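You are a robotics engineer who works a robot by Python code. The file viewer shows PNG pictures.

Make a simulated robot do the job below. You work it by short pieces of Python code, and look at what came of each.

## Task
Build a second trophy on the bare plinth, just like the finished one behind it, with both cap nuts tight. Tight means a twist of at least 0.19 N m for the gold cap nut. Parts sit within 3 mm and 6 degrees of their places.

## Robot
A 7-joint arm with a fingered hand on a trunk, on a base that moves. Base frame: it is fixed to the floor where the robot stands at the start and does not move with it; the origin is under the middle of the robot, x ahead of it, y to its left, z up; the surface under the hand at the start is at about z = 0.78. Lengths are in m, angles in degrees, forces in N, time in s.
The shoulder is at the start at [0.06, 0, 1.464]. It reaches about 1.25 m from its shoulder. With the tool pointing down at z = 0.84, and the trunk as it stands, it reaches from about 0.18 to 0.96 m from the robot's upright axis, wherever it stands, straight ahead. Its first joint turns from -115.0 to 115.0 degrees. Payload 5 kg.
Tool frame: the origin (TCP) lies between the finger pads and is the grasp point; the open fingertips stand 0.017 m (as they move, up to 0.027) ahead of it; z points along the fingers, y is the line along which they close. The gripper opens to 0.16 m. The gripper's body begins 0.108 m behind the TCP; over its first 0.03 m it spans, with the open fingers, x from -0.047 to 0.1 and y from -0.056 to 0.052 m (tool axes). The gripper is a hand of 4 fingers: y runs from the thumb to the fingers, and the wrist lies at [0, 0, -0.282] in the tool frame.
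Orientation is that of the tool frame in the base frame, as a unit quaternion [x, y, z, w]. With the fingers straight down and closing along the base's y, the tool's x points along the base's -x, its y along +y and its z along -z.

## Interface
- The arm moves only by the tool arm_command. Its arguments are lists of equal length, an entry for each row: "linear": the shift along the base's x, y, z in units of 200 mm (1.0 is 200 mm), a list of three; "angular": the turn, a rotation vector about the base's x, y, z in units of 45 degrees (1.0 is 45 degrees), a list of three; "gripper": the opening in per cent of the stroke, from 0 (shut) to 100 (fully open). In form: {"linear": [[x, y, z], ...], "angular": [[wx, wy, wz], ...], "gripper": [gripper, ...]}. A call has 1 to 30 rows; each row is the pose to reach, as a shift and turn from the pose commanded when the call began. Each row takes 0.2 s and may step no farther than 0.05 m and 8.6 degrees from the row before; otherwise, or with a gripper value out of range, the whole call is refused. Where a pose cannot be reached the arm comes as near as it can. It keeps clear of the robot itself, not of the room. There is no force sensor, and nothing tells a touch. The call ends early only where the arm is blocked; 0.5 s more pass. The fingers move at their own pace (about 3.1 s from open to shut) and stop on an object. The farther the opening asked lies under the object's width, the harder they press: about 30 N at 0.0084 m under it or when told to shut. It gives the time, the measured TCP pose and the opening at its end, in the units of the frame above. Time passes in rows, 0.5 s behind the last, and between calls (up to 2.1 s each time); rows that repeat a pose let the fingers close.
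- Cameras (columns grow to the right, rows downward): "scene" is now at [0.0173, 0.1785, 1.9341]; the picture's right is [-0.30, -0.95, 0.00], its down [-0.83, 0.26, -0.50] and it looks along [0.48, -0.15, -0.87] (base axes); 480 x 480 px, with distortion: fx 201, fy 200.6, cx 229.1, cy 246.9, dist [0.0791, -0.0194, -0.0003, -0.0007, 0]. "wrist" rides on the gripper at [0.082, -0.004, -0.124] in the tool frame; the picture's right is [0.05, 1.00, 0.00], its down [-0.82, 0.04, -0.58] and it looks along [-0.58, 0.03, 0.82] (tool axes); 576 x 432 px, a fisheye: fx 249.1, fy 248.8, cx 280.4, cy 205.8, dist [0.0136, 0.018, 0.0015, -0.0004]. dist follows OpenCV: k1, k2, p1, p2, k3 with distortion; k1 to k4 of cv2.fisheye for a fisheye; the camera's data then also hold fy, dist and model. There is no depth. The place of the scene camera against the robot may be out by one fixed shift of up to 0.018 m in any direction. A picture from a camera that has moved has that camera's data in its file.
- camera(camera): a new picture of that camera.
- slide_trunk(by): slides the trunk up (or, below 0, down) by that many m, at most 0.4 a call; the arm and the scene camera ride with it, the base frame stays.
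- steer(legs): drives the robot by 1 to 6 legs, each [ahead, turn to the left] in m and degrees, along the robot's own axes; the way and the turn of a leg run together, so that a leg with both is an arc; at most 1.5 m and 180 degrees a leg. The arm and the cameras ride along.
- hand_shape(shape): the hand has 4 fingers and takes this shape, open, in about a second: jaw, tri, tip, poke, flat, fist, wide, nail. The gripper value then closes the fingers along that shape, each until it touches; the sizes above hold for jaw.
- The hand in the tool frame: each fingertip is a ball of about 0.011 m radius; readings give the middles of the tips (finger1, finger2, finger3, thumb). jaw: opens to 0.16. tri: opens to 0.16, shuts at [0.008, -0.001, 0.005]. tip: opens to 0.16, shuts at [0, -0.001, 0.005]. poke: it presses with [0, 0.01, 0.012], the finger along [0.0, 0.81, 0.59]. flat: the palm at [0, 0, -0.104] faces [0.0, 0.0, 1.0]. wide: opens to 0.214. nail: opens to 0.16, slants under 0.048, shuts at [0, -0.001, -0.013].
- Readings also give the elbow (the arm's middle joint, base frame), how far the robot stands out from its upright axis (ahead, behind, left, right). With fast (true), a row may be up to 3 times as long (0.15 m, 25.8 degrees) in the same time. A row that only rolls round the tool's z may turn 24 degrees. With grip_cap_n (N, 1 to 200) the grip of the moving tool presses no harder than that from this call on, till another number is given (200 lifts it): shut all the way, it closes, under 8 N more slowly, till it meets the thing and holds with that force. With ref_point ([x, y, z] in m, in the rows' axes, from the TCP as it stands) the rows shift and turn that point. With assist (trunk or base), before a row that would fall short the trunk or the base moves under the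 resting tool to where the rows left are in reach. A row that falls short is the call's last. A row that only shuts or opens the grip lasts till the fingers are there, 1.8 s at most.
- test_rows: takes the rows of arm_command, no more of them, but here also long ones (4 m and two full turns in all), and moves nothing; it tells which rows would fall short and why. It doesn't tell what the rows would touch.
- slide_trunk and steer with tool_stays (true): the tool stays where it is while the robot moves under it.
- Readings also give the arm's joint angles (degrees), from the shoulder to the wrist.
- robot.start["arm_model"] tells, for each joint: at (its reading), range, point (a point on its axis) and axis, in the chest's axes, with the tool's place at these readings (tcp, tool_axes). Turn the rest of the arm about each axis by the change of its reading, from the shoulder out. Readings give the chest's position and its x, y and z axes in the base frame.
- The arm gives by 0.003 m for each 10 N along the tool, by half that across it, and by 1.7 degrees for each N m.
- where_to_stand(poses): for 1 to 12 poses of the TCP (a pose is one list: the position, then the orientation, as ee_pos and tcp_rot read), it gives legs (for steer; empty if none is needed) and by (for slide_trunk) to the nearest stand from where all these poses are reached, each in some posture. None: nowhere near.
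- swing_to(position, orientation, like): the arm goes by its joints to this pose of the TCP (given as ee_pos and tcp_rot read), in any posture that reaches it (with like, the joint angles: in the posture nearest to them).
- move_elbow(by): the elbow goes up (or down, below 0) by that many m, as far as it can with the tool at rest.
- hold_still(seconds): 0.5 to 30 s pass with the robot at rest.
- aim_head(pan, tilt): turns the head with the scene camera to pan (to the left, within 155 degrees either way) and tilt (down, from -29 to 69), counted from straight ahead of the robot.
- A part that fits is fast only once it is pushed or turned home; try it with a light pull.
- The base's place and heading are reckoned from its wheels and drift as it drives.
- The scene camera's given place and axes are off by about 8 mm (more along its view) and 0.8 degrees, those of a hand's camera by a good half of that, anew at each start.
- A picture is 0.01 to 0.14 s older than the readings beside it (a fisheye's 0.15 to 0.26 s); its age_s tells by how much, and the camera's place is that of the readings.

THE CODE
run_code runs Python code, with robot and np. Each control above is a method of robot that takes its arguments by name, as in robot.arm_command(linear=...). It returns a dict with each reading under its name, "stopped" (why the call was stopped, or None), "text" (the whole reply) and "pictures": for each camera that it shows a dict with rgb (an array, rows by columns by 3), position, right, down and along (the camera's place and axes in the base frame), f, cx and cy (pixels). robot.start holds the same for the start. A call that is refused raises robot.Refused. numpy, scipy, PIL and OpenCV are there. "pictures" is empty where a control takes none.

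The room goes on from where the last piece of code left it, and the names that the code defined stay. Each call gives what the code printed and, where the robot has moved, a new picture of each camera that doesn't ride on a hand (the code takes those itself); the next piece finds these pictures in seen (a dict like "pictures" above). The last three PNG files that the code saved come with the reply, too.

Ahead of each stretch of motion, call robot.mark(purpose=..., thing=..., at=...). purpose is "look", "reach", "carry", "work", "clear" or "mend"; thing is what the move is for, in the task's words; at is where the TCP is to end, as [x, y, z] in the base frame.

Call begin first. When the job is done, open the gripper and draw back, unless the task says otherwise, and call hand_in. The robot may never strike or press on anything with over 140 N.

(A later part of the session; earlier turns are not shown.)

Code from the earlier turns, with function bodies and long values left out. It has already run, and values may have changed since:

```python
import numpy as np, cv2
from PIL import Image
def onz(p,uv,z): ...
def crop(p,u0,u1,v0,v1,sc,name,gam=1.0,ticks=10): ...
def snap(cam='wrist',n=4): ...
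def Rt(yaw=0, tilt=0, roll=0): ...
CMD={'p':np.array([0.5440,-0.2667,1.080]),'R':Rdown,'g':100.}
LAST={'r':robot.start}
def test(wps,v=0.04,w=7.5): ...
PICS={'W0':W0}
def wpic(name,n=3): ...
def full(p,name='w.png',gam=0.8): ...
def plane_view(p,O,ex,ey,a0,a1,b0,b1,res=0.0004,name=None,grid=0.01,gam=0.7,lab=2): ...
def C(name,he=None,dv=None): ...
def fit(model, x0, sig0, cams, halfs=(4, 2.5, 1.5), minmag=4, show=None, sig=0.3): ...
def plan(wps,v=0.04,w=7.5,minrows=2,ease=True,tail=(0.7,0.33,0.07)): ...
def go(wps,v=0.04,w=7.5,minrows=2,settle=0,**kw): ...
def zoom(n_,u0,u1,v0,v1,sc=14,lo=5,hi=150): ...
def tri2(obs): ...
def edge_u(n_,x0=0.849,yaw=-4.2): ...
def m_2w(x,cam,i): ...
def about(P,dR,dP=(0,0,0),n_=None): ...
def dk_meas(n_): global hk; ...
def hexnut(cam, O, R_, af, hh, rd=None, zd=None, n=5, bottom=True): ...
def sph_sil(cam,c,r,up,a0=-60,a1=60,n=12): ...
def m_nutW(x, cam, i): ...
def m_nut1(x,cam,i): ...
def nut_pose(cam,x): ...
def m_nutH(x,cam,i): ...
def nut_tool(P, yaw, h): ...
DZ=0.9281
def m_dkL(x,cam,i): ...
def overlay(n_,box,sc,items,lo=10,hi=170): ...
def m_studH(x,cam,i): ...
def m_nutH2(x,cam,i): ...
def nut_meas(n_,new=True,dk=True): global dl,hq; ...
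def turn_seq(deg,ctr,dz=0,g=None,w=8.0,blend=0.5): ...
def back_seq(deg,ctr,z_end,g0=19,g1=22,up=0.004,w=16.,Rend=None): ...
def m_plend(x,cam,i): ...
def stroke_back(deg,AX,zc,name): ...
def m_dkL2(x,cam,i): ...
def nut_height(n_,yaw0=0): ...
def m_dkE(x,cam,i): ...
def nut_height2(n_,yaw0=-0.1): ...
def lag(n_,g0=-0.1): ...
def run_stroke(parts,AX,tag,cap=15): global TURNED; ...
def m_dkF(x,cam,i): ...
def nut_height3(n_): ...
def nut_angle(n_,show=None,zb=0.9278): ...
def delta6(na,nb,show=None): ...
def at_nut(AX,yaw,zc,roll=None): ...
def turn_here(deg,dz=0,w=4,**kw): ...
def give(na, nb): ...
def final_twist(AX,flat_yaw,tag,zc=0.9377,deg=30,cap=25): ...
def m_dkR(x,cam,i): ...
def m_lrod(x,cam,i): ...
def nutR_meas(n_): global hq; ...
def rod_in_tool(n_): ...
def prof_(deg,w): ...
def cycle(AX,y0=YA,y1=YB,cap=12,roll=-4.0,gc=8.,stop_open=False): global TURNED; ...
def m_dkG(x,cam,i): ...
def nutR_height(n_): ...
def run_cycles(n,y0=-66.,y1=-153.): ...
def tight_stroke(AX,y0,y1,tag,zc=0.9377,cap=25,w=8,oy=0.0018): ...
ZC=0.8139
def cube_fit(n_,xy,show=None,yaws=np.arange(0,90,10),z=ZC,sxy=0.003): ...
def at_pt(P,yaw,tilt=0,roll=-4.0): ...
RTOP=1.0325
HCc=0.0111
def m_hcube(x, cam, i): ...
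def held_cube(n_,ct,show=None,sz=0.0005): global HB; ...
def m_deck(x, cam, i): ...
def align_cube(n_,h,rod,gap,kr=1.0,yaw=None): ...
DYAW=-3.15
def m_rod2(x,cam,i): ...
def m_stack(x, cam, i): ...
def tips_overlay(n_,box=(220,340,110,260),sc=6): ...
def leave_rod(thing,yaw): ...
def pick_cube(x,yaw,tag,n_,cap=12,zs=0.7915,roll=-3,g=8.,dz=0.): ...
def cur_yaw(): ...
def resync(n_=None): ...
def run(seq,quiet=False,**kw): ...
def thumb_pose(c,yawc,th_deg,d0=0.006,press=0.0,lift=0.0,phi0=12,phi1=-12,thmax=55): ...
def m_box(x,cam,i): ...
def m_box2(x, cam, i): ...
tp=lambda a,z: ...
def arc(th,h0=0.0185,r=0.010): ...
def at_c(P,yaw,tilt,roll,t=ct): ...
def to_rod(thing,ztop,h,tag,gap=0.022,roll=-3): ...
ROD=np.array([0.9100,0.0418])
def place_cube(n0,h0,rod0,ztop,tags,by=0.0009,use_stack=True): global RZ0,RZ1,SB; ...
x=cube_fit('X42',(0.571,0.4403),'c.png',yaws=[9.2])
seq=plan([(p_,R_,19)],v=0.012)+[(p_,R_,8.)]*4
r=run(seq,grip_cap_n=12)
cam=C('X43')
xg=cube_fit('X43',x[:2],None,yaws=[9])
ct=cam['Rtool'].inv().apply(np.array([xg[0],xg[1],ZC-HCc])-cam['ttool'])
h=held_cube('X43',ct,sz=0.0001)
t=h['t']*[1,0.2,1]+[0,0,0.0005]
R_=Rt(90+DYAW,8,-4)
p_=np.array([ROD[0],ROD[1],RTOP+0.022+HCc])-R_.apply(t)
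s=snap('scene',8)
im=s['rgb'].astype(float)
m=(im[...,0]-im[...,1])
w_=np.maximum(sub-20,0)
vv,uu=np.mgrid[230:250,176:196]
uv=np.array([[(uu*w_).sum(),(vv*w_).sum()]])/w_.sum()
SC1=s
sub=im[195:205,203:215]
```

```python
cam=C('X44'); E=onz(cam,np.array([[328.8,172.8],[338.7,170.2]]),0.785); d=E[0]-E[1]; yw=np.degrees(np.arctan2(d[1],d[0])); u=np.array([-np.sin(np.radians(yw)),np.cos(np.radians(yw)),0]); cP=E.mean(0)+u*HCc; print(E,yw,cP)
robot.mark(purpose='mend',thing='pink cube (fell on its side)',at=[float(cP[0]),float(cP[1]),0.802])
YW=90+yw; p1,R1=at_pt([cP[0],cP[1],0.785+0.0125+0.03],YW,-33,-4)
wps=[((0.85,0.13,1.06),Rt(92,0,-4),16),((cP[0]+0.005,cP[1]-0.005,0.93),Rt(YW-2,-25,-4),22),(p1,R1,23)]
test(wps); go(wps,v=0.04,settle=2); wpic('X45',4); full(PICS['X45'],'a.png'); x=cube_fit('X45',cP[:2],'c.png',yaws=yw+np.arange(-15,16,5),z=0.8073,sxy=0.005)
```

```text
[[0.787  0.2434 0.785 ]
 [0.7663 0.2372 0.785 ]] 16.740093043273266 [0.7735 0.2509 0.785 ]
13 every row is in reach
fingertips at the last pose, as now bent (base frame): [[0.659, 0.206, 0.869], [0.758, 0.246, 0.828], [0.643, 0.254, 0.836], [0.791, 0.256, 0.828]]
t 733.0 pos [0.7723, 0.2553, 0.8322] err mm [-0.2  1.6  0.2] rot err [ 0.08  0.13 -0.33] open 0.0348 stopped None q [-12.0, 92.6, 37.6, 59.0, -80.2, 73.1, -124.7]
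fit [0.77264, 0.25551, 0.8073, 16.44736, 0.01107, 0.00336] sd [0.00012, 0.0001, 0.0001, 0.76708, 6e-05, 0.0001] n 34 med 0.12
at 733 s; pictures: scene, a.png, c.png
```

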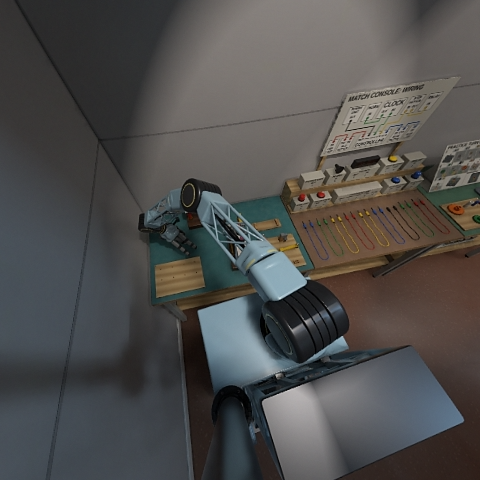

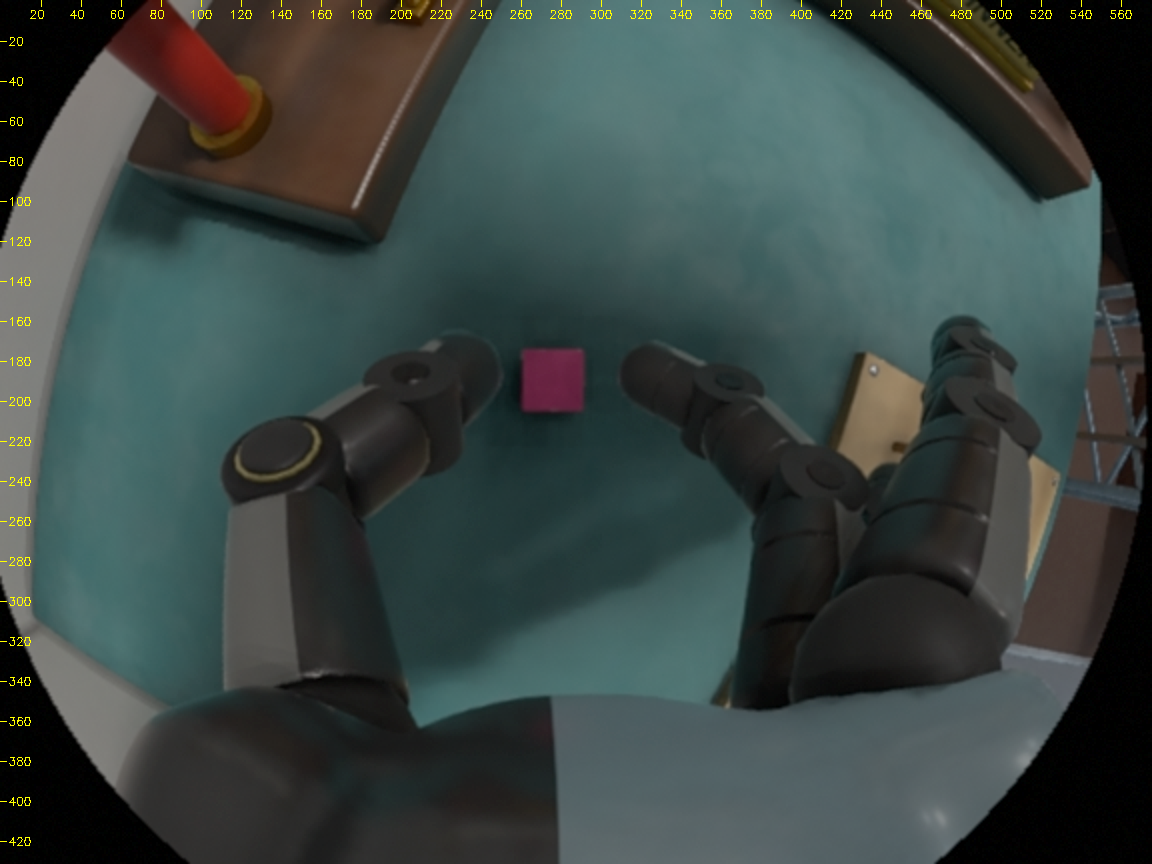

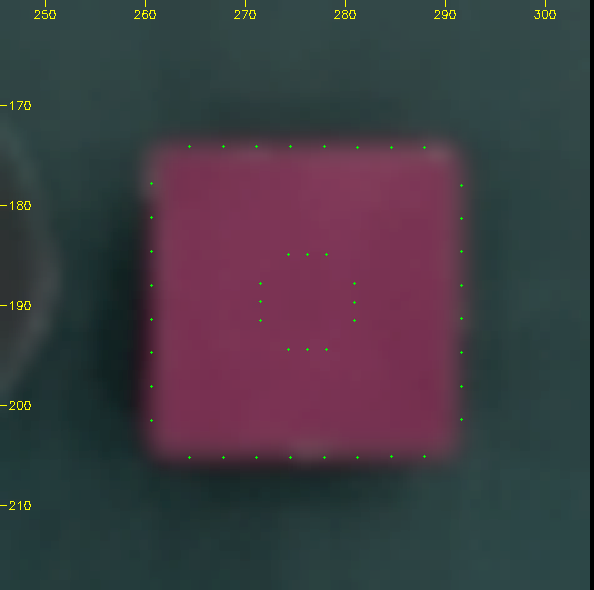

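```python
e=CMD['p']-C('X45')['ttool']; YW=90+x[3]
p_,R_=at_pt([x[0]+0.6*e[0]+0.0004,x[1]+0.6*e[1]-0.0015,0.785+0.0120],YW,-33,-6)
seq=plan([(p_,R_,20)],v=0.011)+[(p_,R_,8.)]*4
r=run(seq,grip_cap_n=10); print(r['fingertips']); wpic('X46',3)
x3=cube_fit('X46',x[:2],None,yaws=[x[3]],z=0.8073,sxy=0.005); cam=C('X46'); ct=cam['Rtool'].inv().apply(np.array([x3[0],x3[1],0.8073-HCc])-cam['ttool']); print(ct)
ims=[zoom('X46',220,340,130,240,6,5,200)]
if 0.014<r['opening']<0.025 and abs(ct[0])<0.004:
    A_=lambda P,a,b,c:at_c(P,a,b,c,ct)+(None,)
    go([A_((0.772,0.265,0.812),104,-26,-6),A_((0.762,0.325,0.818),97,18,-6),A_((0.76,0.345,0.812),93,34,-7),A_((0.76,0.345,0.785+0.0150),93,34,-7)],v=[0.015,0.02,0.015,0.007],w=7,settle=1)
    wpic('X47',3); print(LAST['r']['fingertips'],LAST['r']['elbow']); ims.append(zoom('X47',220,340,130,240,6,5,200))
Image.fromarray(np.hstack(ims)).save('a.png')
```

```text
t 736.4 pos [0.7728, 0.2564, 0.8014] err mm [ 0.5  0.1 -0.1] rot err [-0.17  0.1  -0.19] open 0.02 stopped None q [-14.0, 96.8, 37.3, 51.8, -78.3, 74.1, -128.0]
[[0.0297, 0.1044, 0.0], [0.0006, 0.0196, 0.0059], [-0.0298, 0.1064, -0.0012], [-0.0001, -0.0226, 0.0038]]
fit [0.77375, 0.25522, 0.80729, 15.20185, 0.011, 0.00335] sd [0.00012, 0.0001, 0.0001, 0.71569, 6e-05, 0.0001] n 30 med 0.21
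[-0.0015 -0.0018  0.0049]
t 739.8 pos [0.7589, 0.3402, 0.803] err mm [-0.2 -0.6 -0.4] rot err [-0.05  0.24 -0.06] open 0.0177 stopped None q [17.6, 108.6, 67.4, 63.4, -59.2, 47.3, -156.7]
[[0.0298, 0.1002, 0.0008], [-0.0005, 0.0194, 0.0074], [-0.0301, 0.1011, 0.001], [-0.0001, -0.0226, 0.0038]] [0.5198, -0.1038, 1.2563]
at 740 s; pictures: scene, a.png
```

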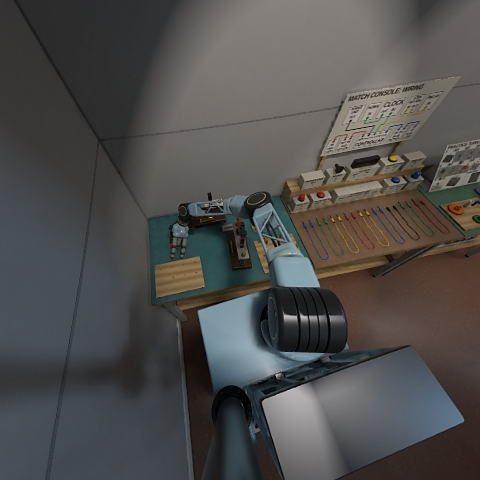

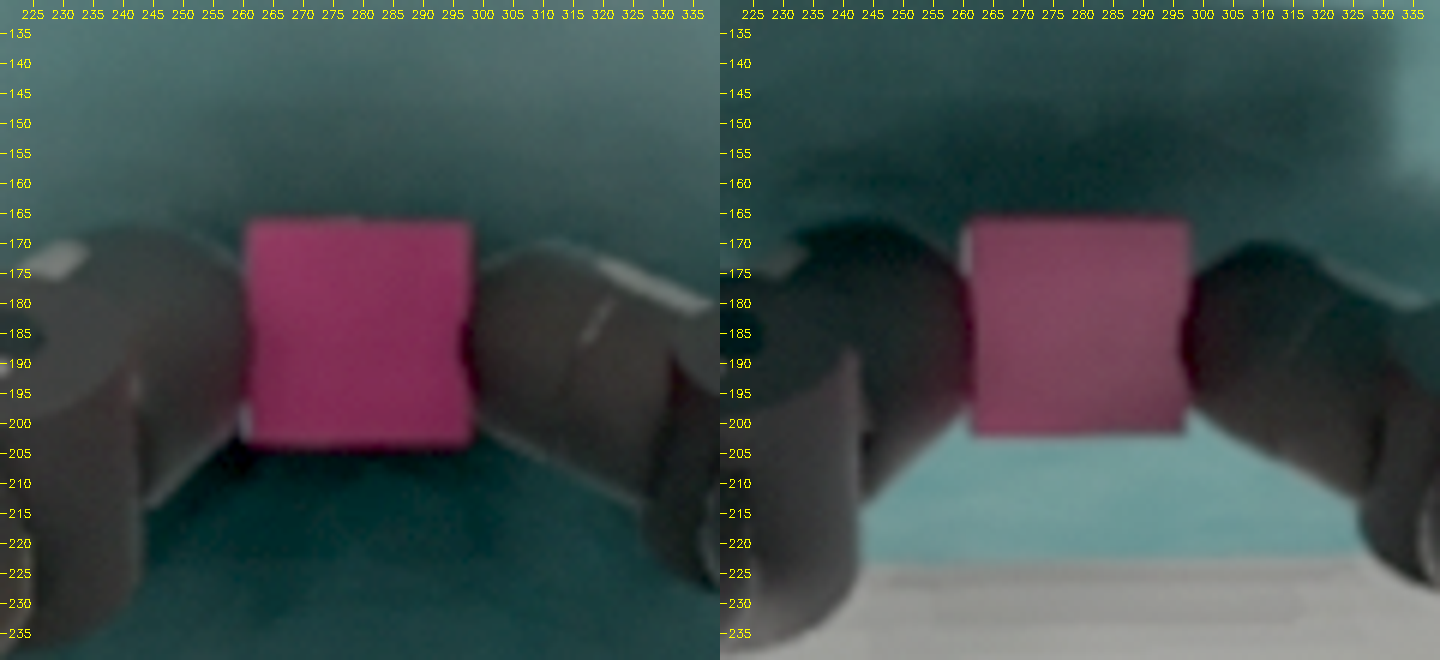

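```python
p0,R0=CMD['p'].copy(),CMD['R']; CMDs=dict(CMD); CMD['g']=23.
seq=[(p0,R0,23.)]*3+plan([at_pt((0.76,0.341,0.813),93,22,-5)+(23,),at_pt((0.76,0.34,0.785+0.0117+0.028),93,0,-3)+(23,)],v=0.01,w=7); CMD.update(CMDs)
run(seq+[seq[-1]]); wpic('X48',4); print(LAST['r']['fingertips'],LAST['r']['elbow']); full(PICS['X48'],'a.png')
s=snap('scene',8); Image.fromarray(np.hstack([crop(q,215,275,200,280,10,None,0.8) for q in (SC1,s)])).save('b.png')
x=cube_fit('X48',(0.76,0.34),'c.png',yaws=[-4,3,10],z=0.8073,sxy=0.005)
```

```text
t 743.5 pos [0.7607, 0.3408, 0.8312] err mm [0.9 0.8 1.2] rot err [-0.16  0.16  0.17] open 0.0352 stopped None q [0.0, 92.8, 50.1, 65.3, -70.5, 54.8, -124.2]
[[0.0301, 0.1243, -0.0142], [0.0001, 0.0291, 0.0061], [-0.0304, 0.125, -0.0155], [-0.0003, -0.0311, 0.0044]] [0.5578, 0.033, 1.3809]
fit [0.75996, 0.33431, 0.8073, 3.79122, 0.01123, 0.00333] sd [0.00012, 0.00013, 0.0001, 1.05876, 7e-05, 0.0001] n 31 med 0.18
at 743 s; pictures: scene, a.png, b.png, c.png
```

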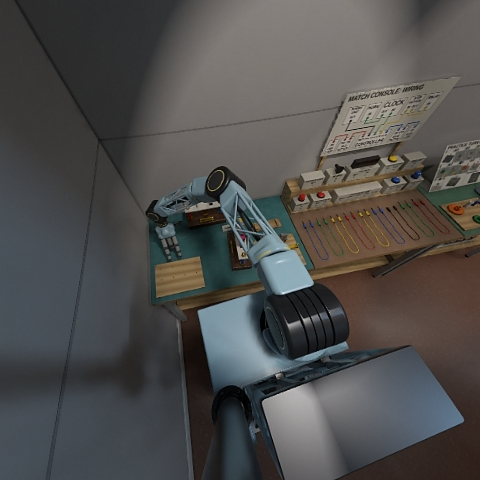

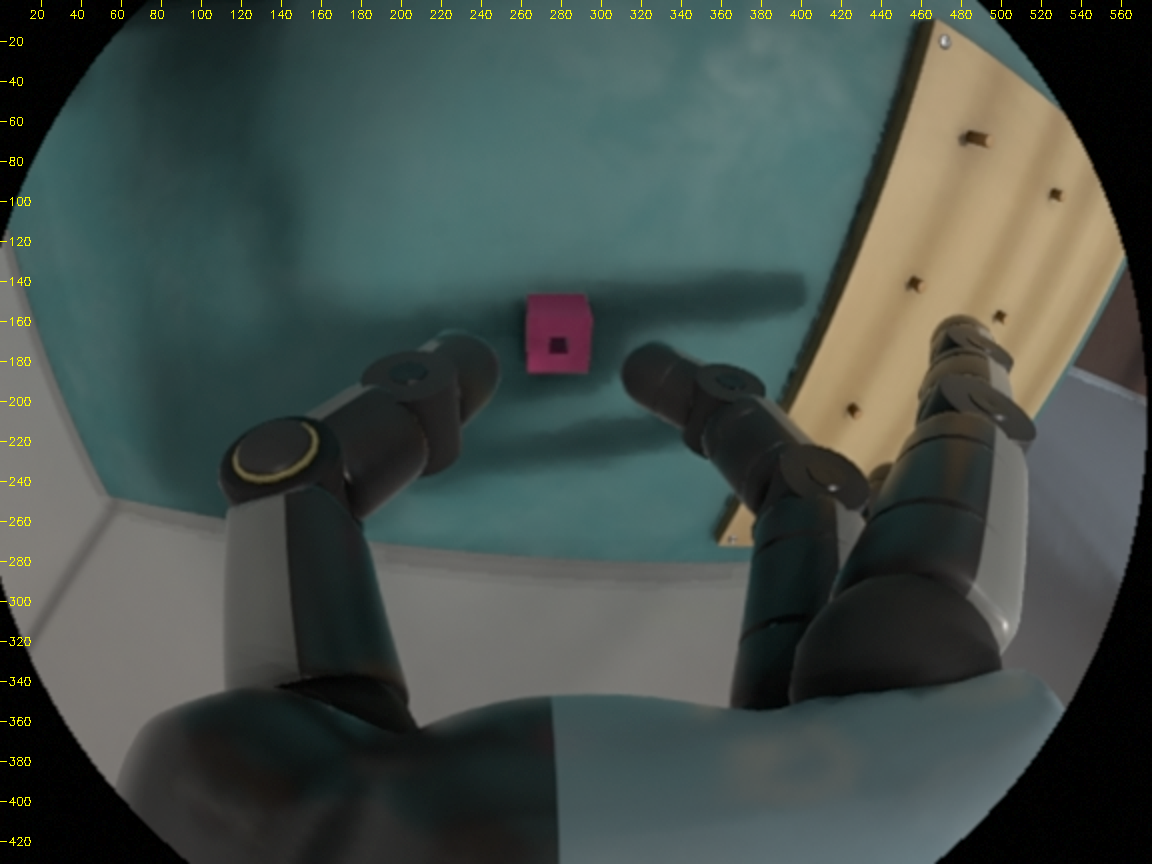

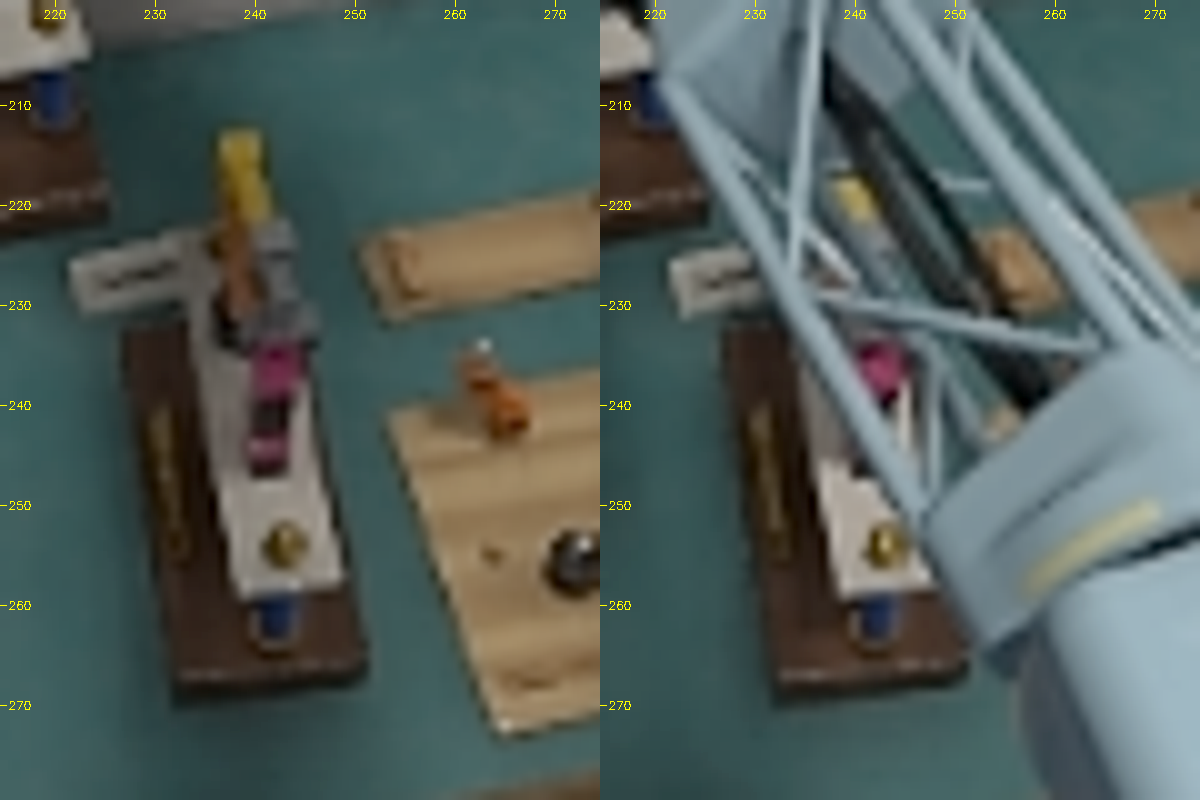

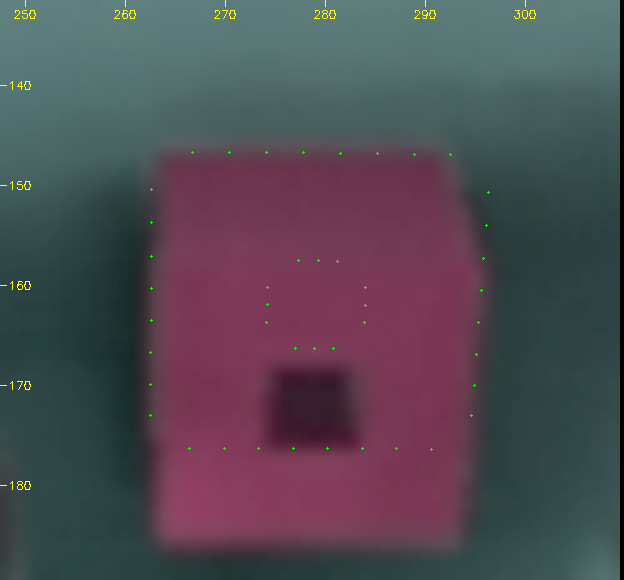

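```python
P=onz(C('X48'),np.array([[278.6,172.3]]),0.8073)[0]; x=cube_fit('X48',P[:2],None,yaws=[-2,3,8],z=0.8073,sxy=0.001)
robot.mark(purpose='reach',thing='pink cube',at=[float(x[0]),float(x[1]),0.801])
e=CMD['p']-C('X48')['ttool']
p_,R_=at_pt([x[0]+0.6*e[0]+0.0005,x[1]+0.6*e[1]+0.0005,0.785+0.0105],90+x[3],0,-3)
seq=plan([(p_,R_,20)],v=0.011)+[(p_,R_,8.)]*11
r=run(seq,grip_cap_n=10); print(r['fingertips']); wpic('X49',3)
P=onz(C('X49'),np.array([[280,191.]]),0.8073)[0]; cam=C('X49'); h=held_cube('X49',cam['Rtool'].inv().apply(np.array([x[0],x[1],0.8073-HCc])-cam['ttool']),'c.png',sz=0.0001)
Image.fromarray(zoom('X49',220,340,130,240,7,5,200)).save('a.png')
```

```text
fit [0.75938, 0.34236, 0.8073, 4.28886, 0.01114, 0.00331] sd [0.0001, 0.00011, 0.0001, 0.89403, 7e-05, 8e-05] n 44 med 0.19
t 747.6 pos [0.7605, 0.3429, 0.7993] err mm [ 1.   0.4 -1.5] rot err [-0.3  -0.01 -0.15] open 0.0181 stopped None q [-1.5, 95.3, 49.2, 62.1, -70.7, 53.7, -126.1]
[[0.0306, 0.1012, 0.003], [-0.0006, 0.0191, 0.0062], [-0.0298, 0.0959, 0.0052], [0.0002, -0.0216, 0.0043]]
X49 cube ctr [0.7599 0.3422 0.7962] in tool [ 0.47 -0.56  4.19] bottom [0.76   0.3422 0.7851] lean x,y deg [-0.4  0.2] yaw 4.5
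at 748 s; pictures: scene, c.png, a.png
```

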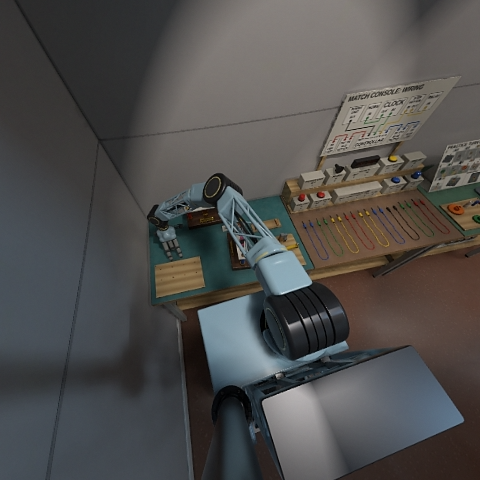

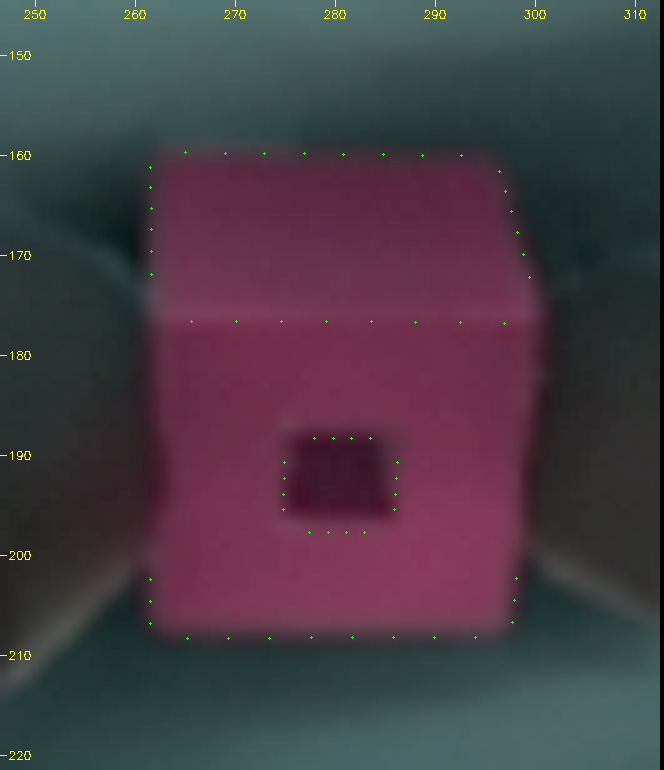

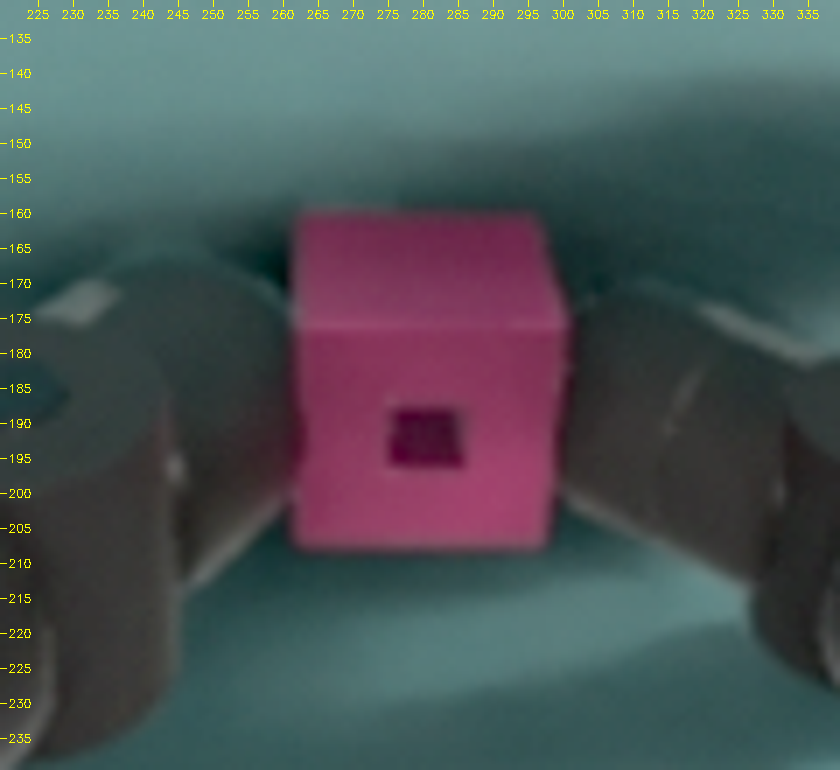

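```python
robot.mark(purpose='carry',thing='pink cube',at=[0.911,0.040,DZ+0.0885+0.017])
t=h['t']+[0,0,0.0005]; R_=Rt(90+DYAW,0,-3); p_=np.array([0.910,0.0415,RTOP+0.022+HCc])-R_.apply(t)
go([(CMD['p']+[0.0,-0.005,0.035],None,None),((0.78,0.23,0.96),Rt(91,0,-3),None),((0.85,0.10,1.072),Rt(88,0,-3),None),(p_,R_,None)],v=[0.015,0.035,0.035,0.028],settle=2)
wpic('X50',4); print(LAST['r']['fingertips']); h50=held_cube('X50',t,'c.png',sz=0.001)
RZ0=DZ+0.0885; RZ1=1.0; SB=0.5
xs=fit(m_stack,[0.9100,0.041,DYAW],[.003,.003,2],[C('X50')],halfs=(3,2,1.2),minmag=2)
xd=fit(m_deck,[0.9104,0.041,DYAW],[.003,.003,2],[C('X50')],halfs=(3,2,1.2),minmag=2)
Image.fromarray(zoom('X50',230,330,90,220,7,5,200)).save('b.png')
```

```text
t 751.8 pos [0.9092, 0.0429, 1.069] err mm [-0.5  0.9 -1.3] rot err [ 0.16 -0.    0.15] open 0.0181 stopped None q [21.8, 78.5, 56.8, 61.7, -60.4, 70.2, -146.7]
[[0.0306, 0.1012, 0.003], [-0.0006, 0.0191, 0.0062], [-0.0298, 0.0959, 0.0052], [0.0002, -0.0216, 0.0043]]
X50 cube ctr [0.9097 0.0431 1.0633] in tool [-0.27 -0.7   6.37] bottom [0.91   0.0429 1.0522] lean x,y deg [-1.6  1.3] yaw -3.8
fit [0.91012, 0.04049, -3.3762] sd [0.00026, 0.00013, 1.09074] n 28 med 0.20
fit [0.91064, 0.04048, -3.15402] sd [0.00021, 0.00018, 0.23815] n 36 med 0.12
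at 752 s; pictures: scene, c.png, b.png
```

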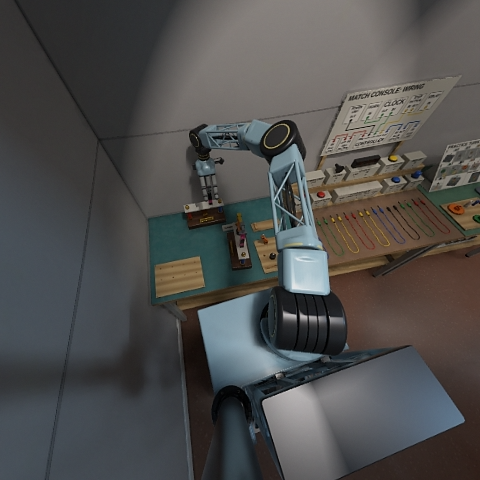

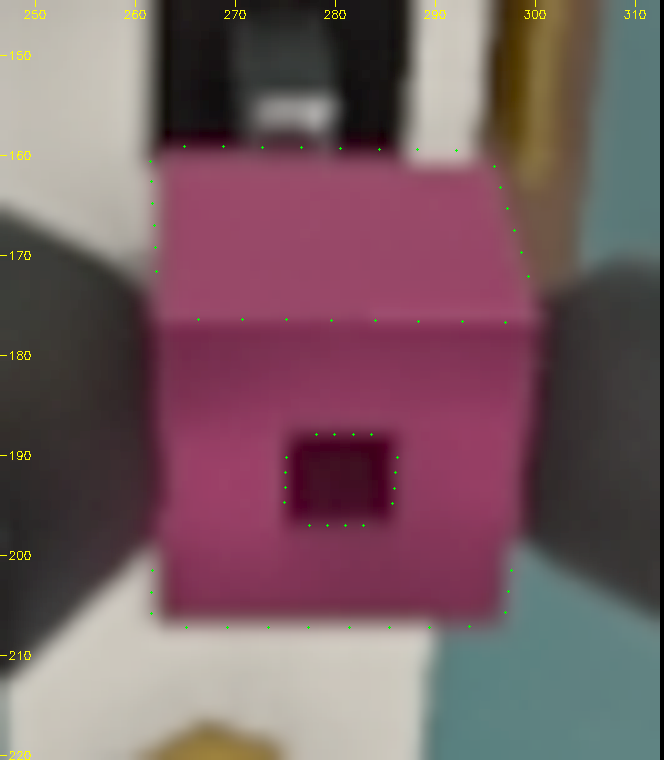

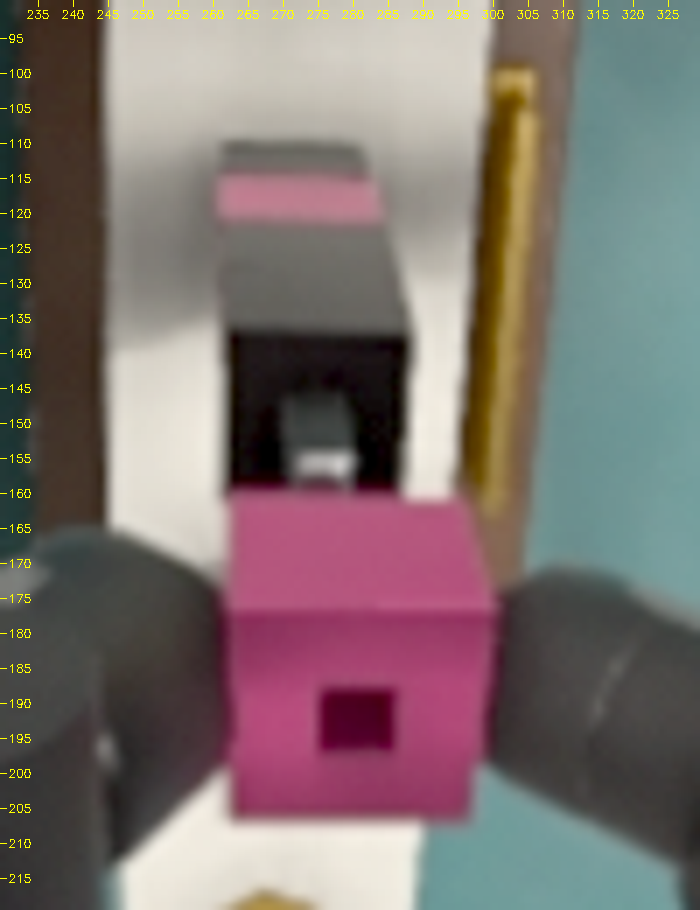

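```python
place_cube('X50',h50,(0.9104,0.0405),DZ+0.0875,('X51','X52','X53'),by=0.001)
```

```text
t 753.0 pos [0.9101, 0.0417, 1.0547] err mm [-0.3  1.3  1.1] rot err [-0.29 -0.01 -0.2 ] open 0.0181 stopped None q [21.2, 79.9, 56.3, 59.9, -60.1, 70.4, -147.8]
X51 cube ctr [0.9104 0.0422 1.0475] in tool [-0.42 -0.54  6.5 ] bottom [0.9104 0.0421 1.0364] lean x,y deg [0.2 0.6] yaw -2.6
fit [0.91016, 0.04157, -2.98869] sd [0.00014, 0.00012, 0.91075] n 28 med 0.05
fit [0.91017, 0.04122, -3.186] sd [0.00019, 0.00018, 0.22741] n 36 med 0.13
corr [-0.0002  0.0003]
t 754.7 pos [0.9114, 0.0402, 1.0426] err mm [ 1.2 -0.5  0.9] rot err [-0.29 -0.01 -0.2 ] open 0.0173 stopped None q [21.1, 80.6, 55.8, 59.8, -60.3, 69.6, -147.9]
X52 cube ctr [0.9106 0.0413 1.0352] in tool [-0.86 -1.09  6.72] bottom [0.9104 0.0412 1.0241] lean x,y deg [0.8 0.4] yaw -4.0
[-0.0004 -0.0006  0.0002] 0.0008915827771200924
t 755.4 pos [0.9092, 0.0408, 1.0337] err mm [-1.4 -0.2  0.5] rot err [-0.29 -0.01 -0.2 ] open 0.0173 stopped None q [20.8, 81.2, 55.5, 59.2, -60.3, 69.3, -148.1]
X53 cube ctr [0.9096 0.0418 1.0265] in tool [-0.97 -0.83  6.92] bottom [0.9097 0.0417 1.0154] lean x,y deg [-0.4  0.7] yaw -3.2
at 755 s; pictures: scene, b.png
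```

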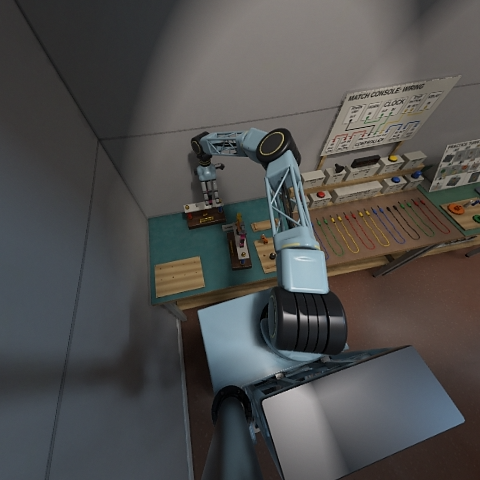

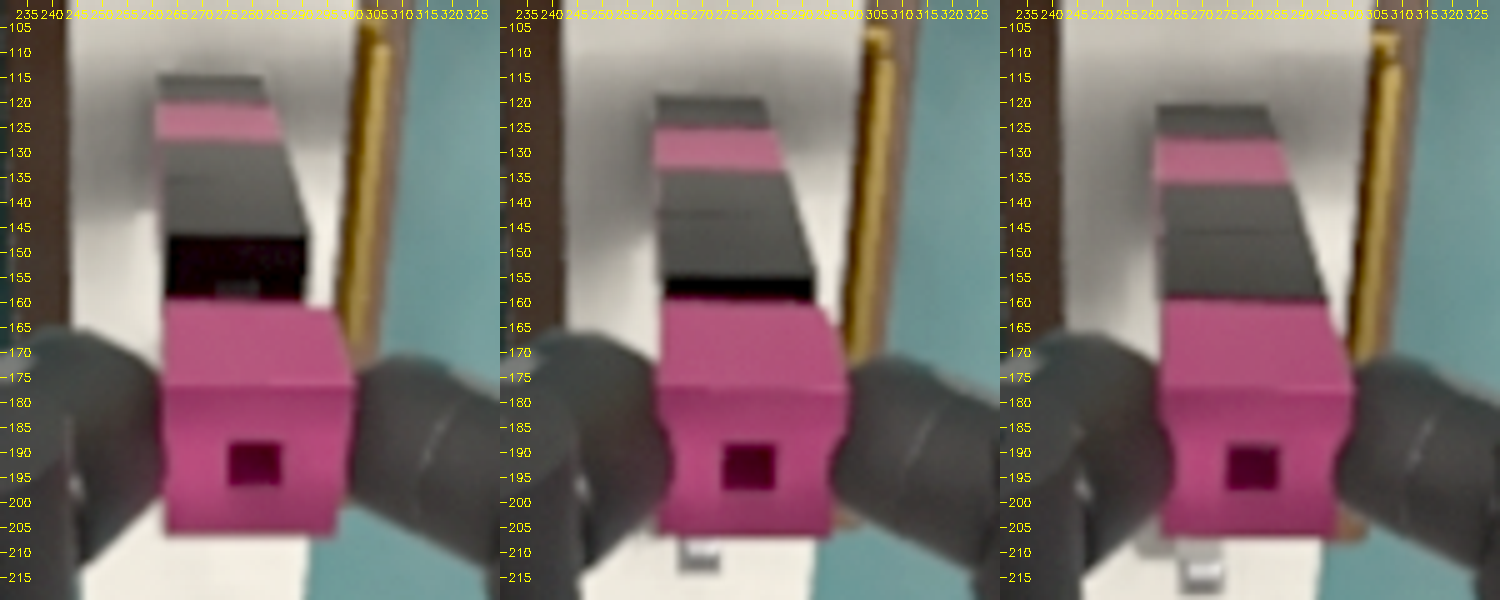

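```python
full(PICS['W2'],'a.png'); full(PICS['W1'],'b.png'); full(PICS['W0'],'c.png')
for n_ in ('W0','W1','W2','W67','W68','W85','W98','W99','W101','X0'): c_=C(n_); print(n_,np.round(c_['position'],3),np.round(c_['along'],2))
```

```text
W0 [ 0.464 -0.271  1.21 ] [ 0.58  0.03 -0.81]
W1 [0.571 0.058 1.339] [ 0.14 -0.57 -0.81]
W2 [0.62  0.238 1.026] [-0.07 -0.98 -0.16]
W67 [ 0.421 -0.251  1.089] [-0.01 -0.59 -0.81]
W68 [ 0.412 -0.283  0.976] [ 0.05 -0.59 -0.81]
W85 [ 0.42  -0.138  1.02 ] [ 0.05 -0.59 -0.81]
W98 [ 0.733 -0.207  1.015] [ 0.01 -0.59 -0.81]
W99 [ 0.733 -0.208  0.947] [ 0.01 -0.59 -0.81]
W101 [ 0.734 -0.203  0.987] [ 0.01 -0.59 -0.81]
X0 [0.954 0.037 1.195] [-0.44 -0.39 -0.81]
at 755 s; pictures: a.png, b.png, c.png
```

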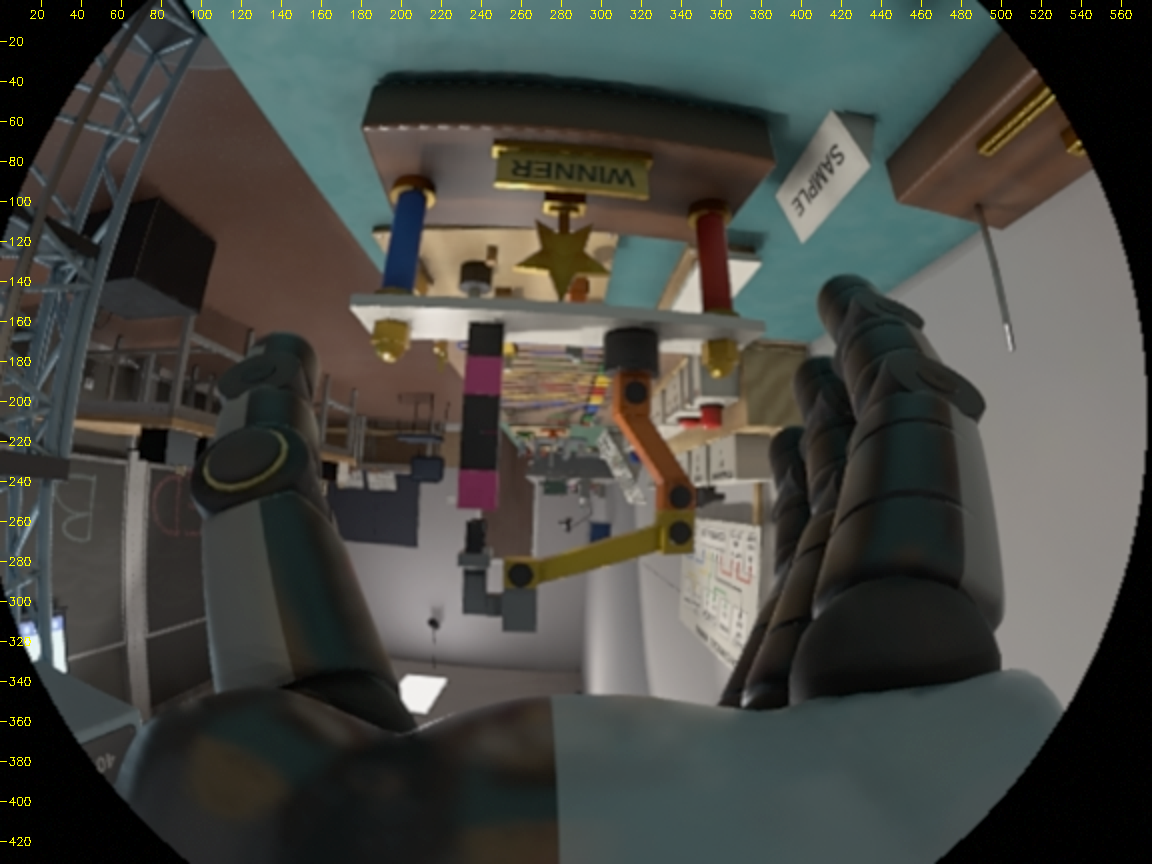

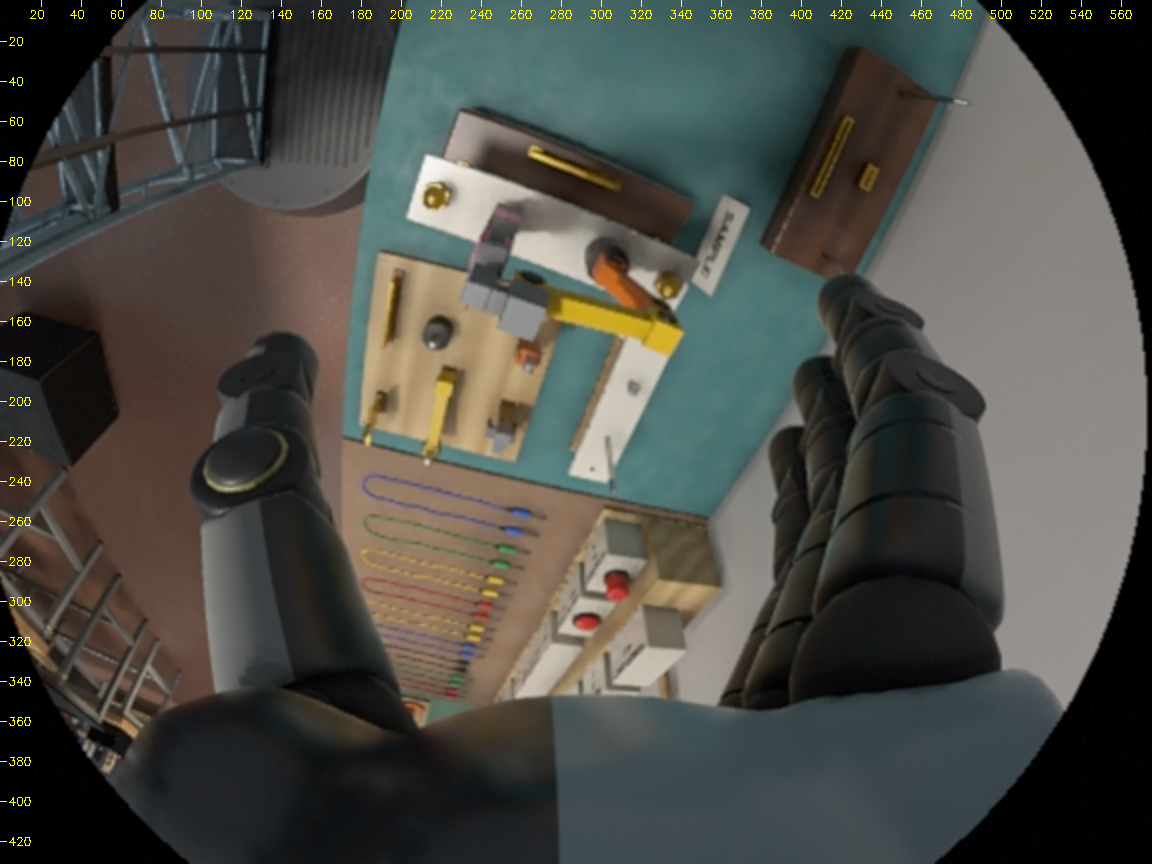

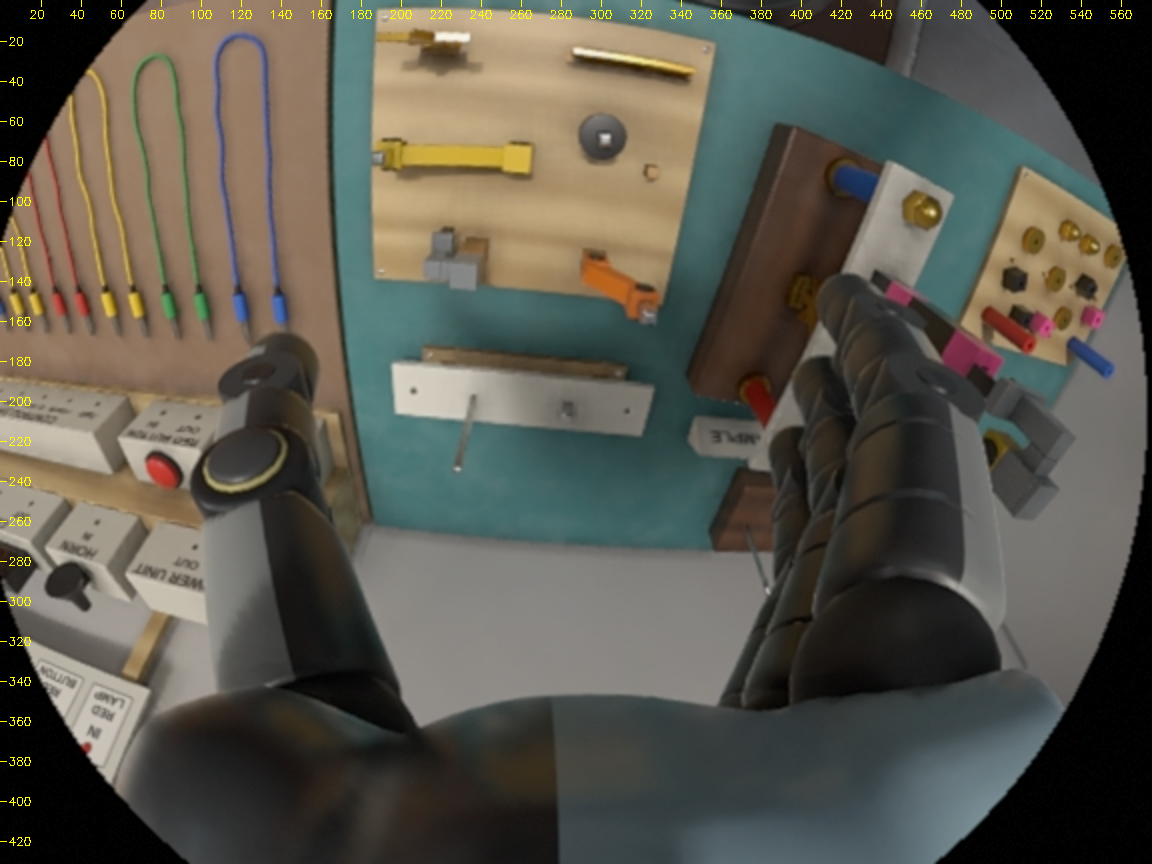

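```python
cam=C('W2')
# sample deck axis from its nuts
nb=tri2([('W2',(194.5,176)),('W1',(218,97))]); nr=tri2([('W2',(360,184)),('W1',(333.5,142))])
ex=(nb-nr); ex[2]=0; print(np.linalg.norm(ex)); ex/=np.linalg.norm(ex); mid=(nb+nr)/2; mid[2]=0; print(mid,ex)
SEX,SMID=ex,mid; nrm=np.cross([0,0,1],ex); nrm*=np.sign(nrm[1]); SN=nrm
plane_view(cam,mid+SN*0.011,ex,(0,0,1),-0.11,0.08,0.915,1.125,res=0.0002,name='a.png',gam=0.55)
ims=[zoom('W0',180,340,50,170,7,5,230)]
Image.fromarray(ims[0]).save('b.png')
full(PICS['W99'],'c.png')
```

```text
[ 0.4949 -0.0349  0.9461] [ 0.22  0.   -0.25 -0.16]
[ 0.6989 -0.0695  0.945 ] [-0.74 -0.16  0.98  0.15]
0.20689787269539833
[ 0.5969 -0.0522  0.    ] [-0.9859  0.1673  0.    ]
at 755 s; pictures: a.png, b.png, c.png
```

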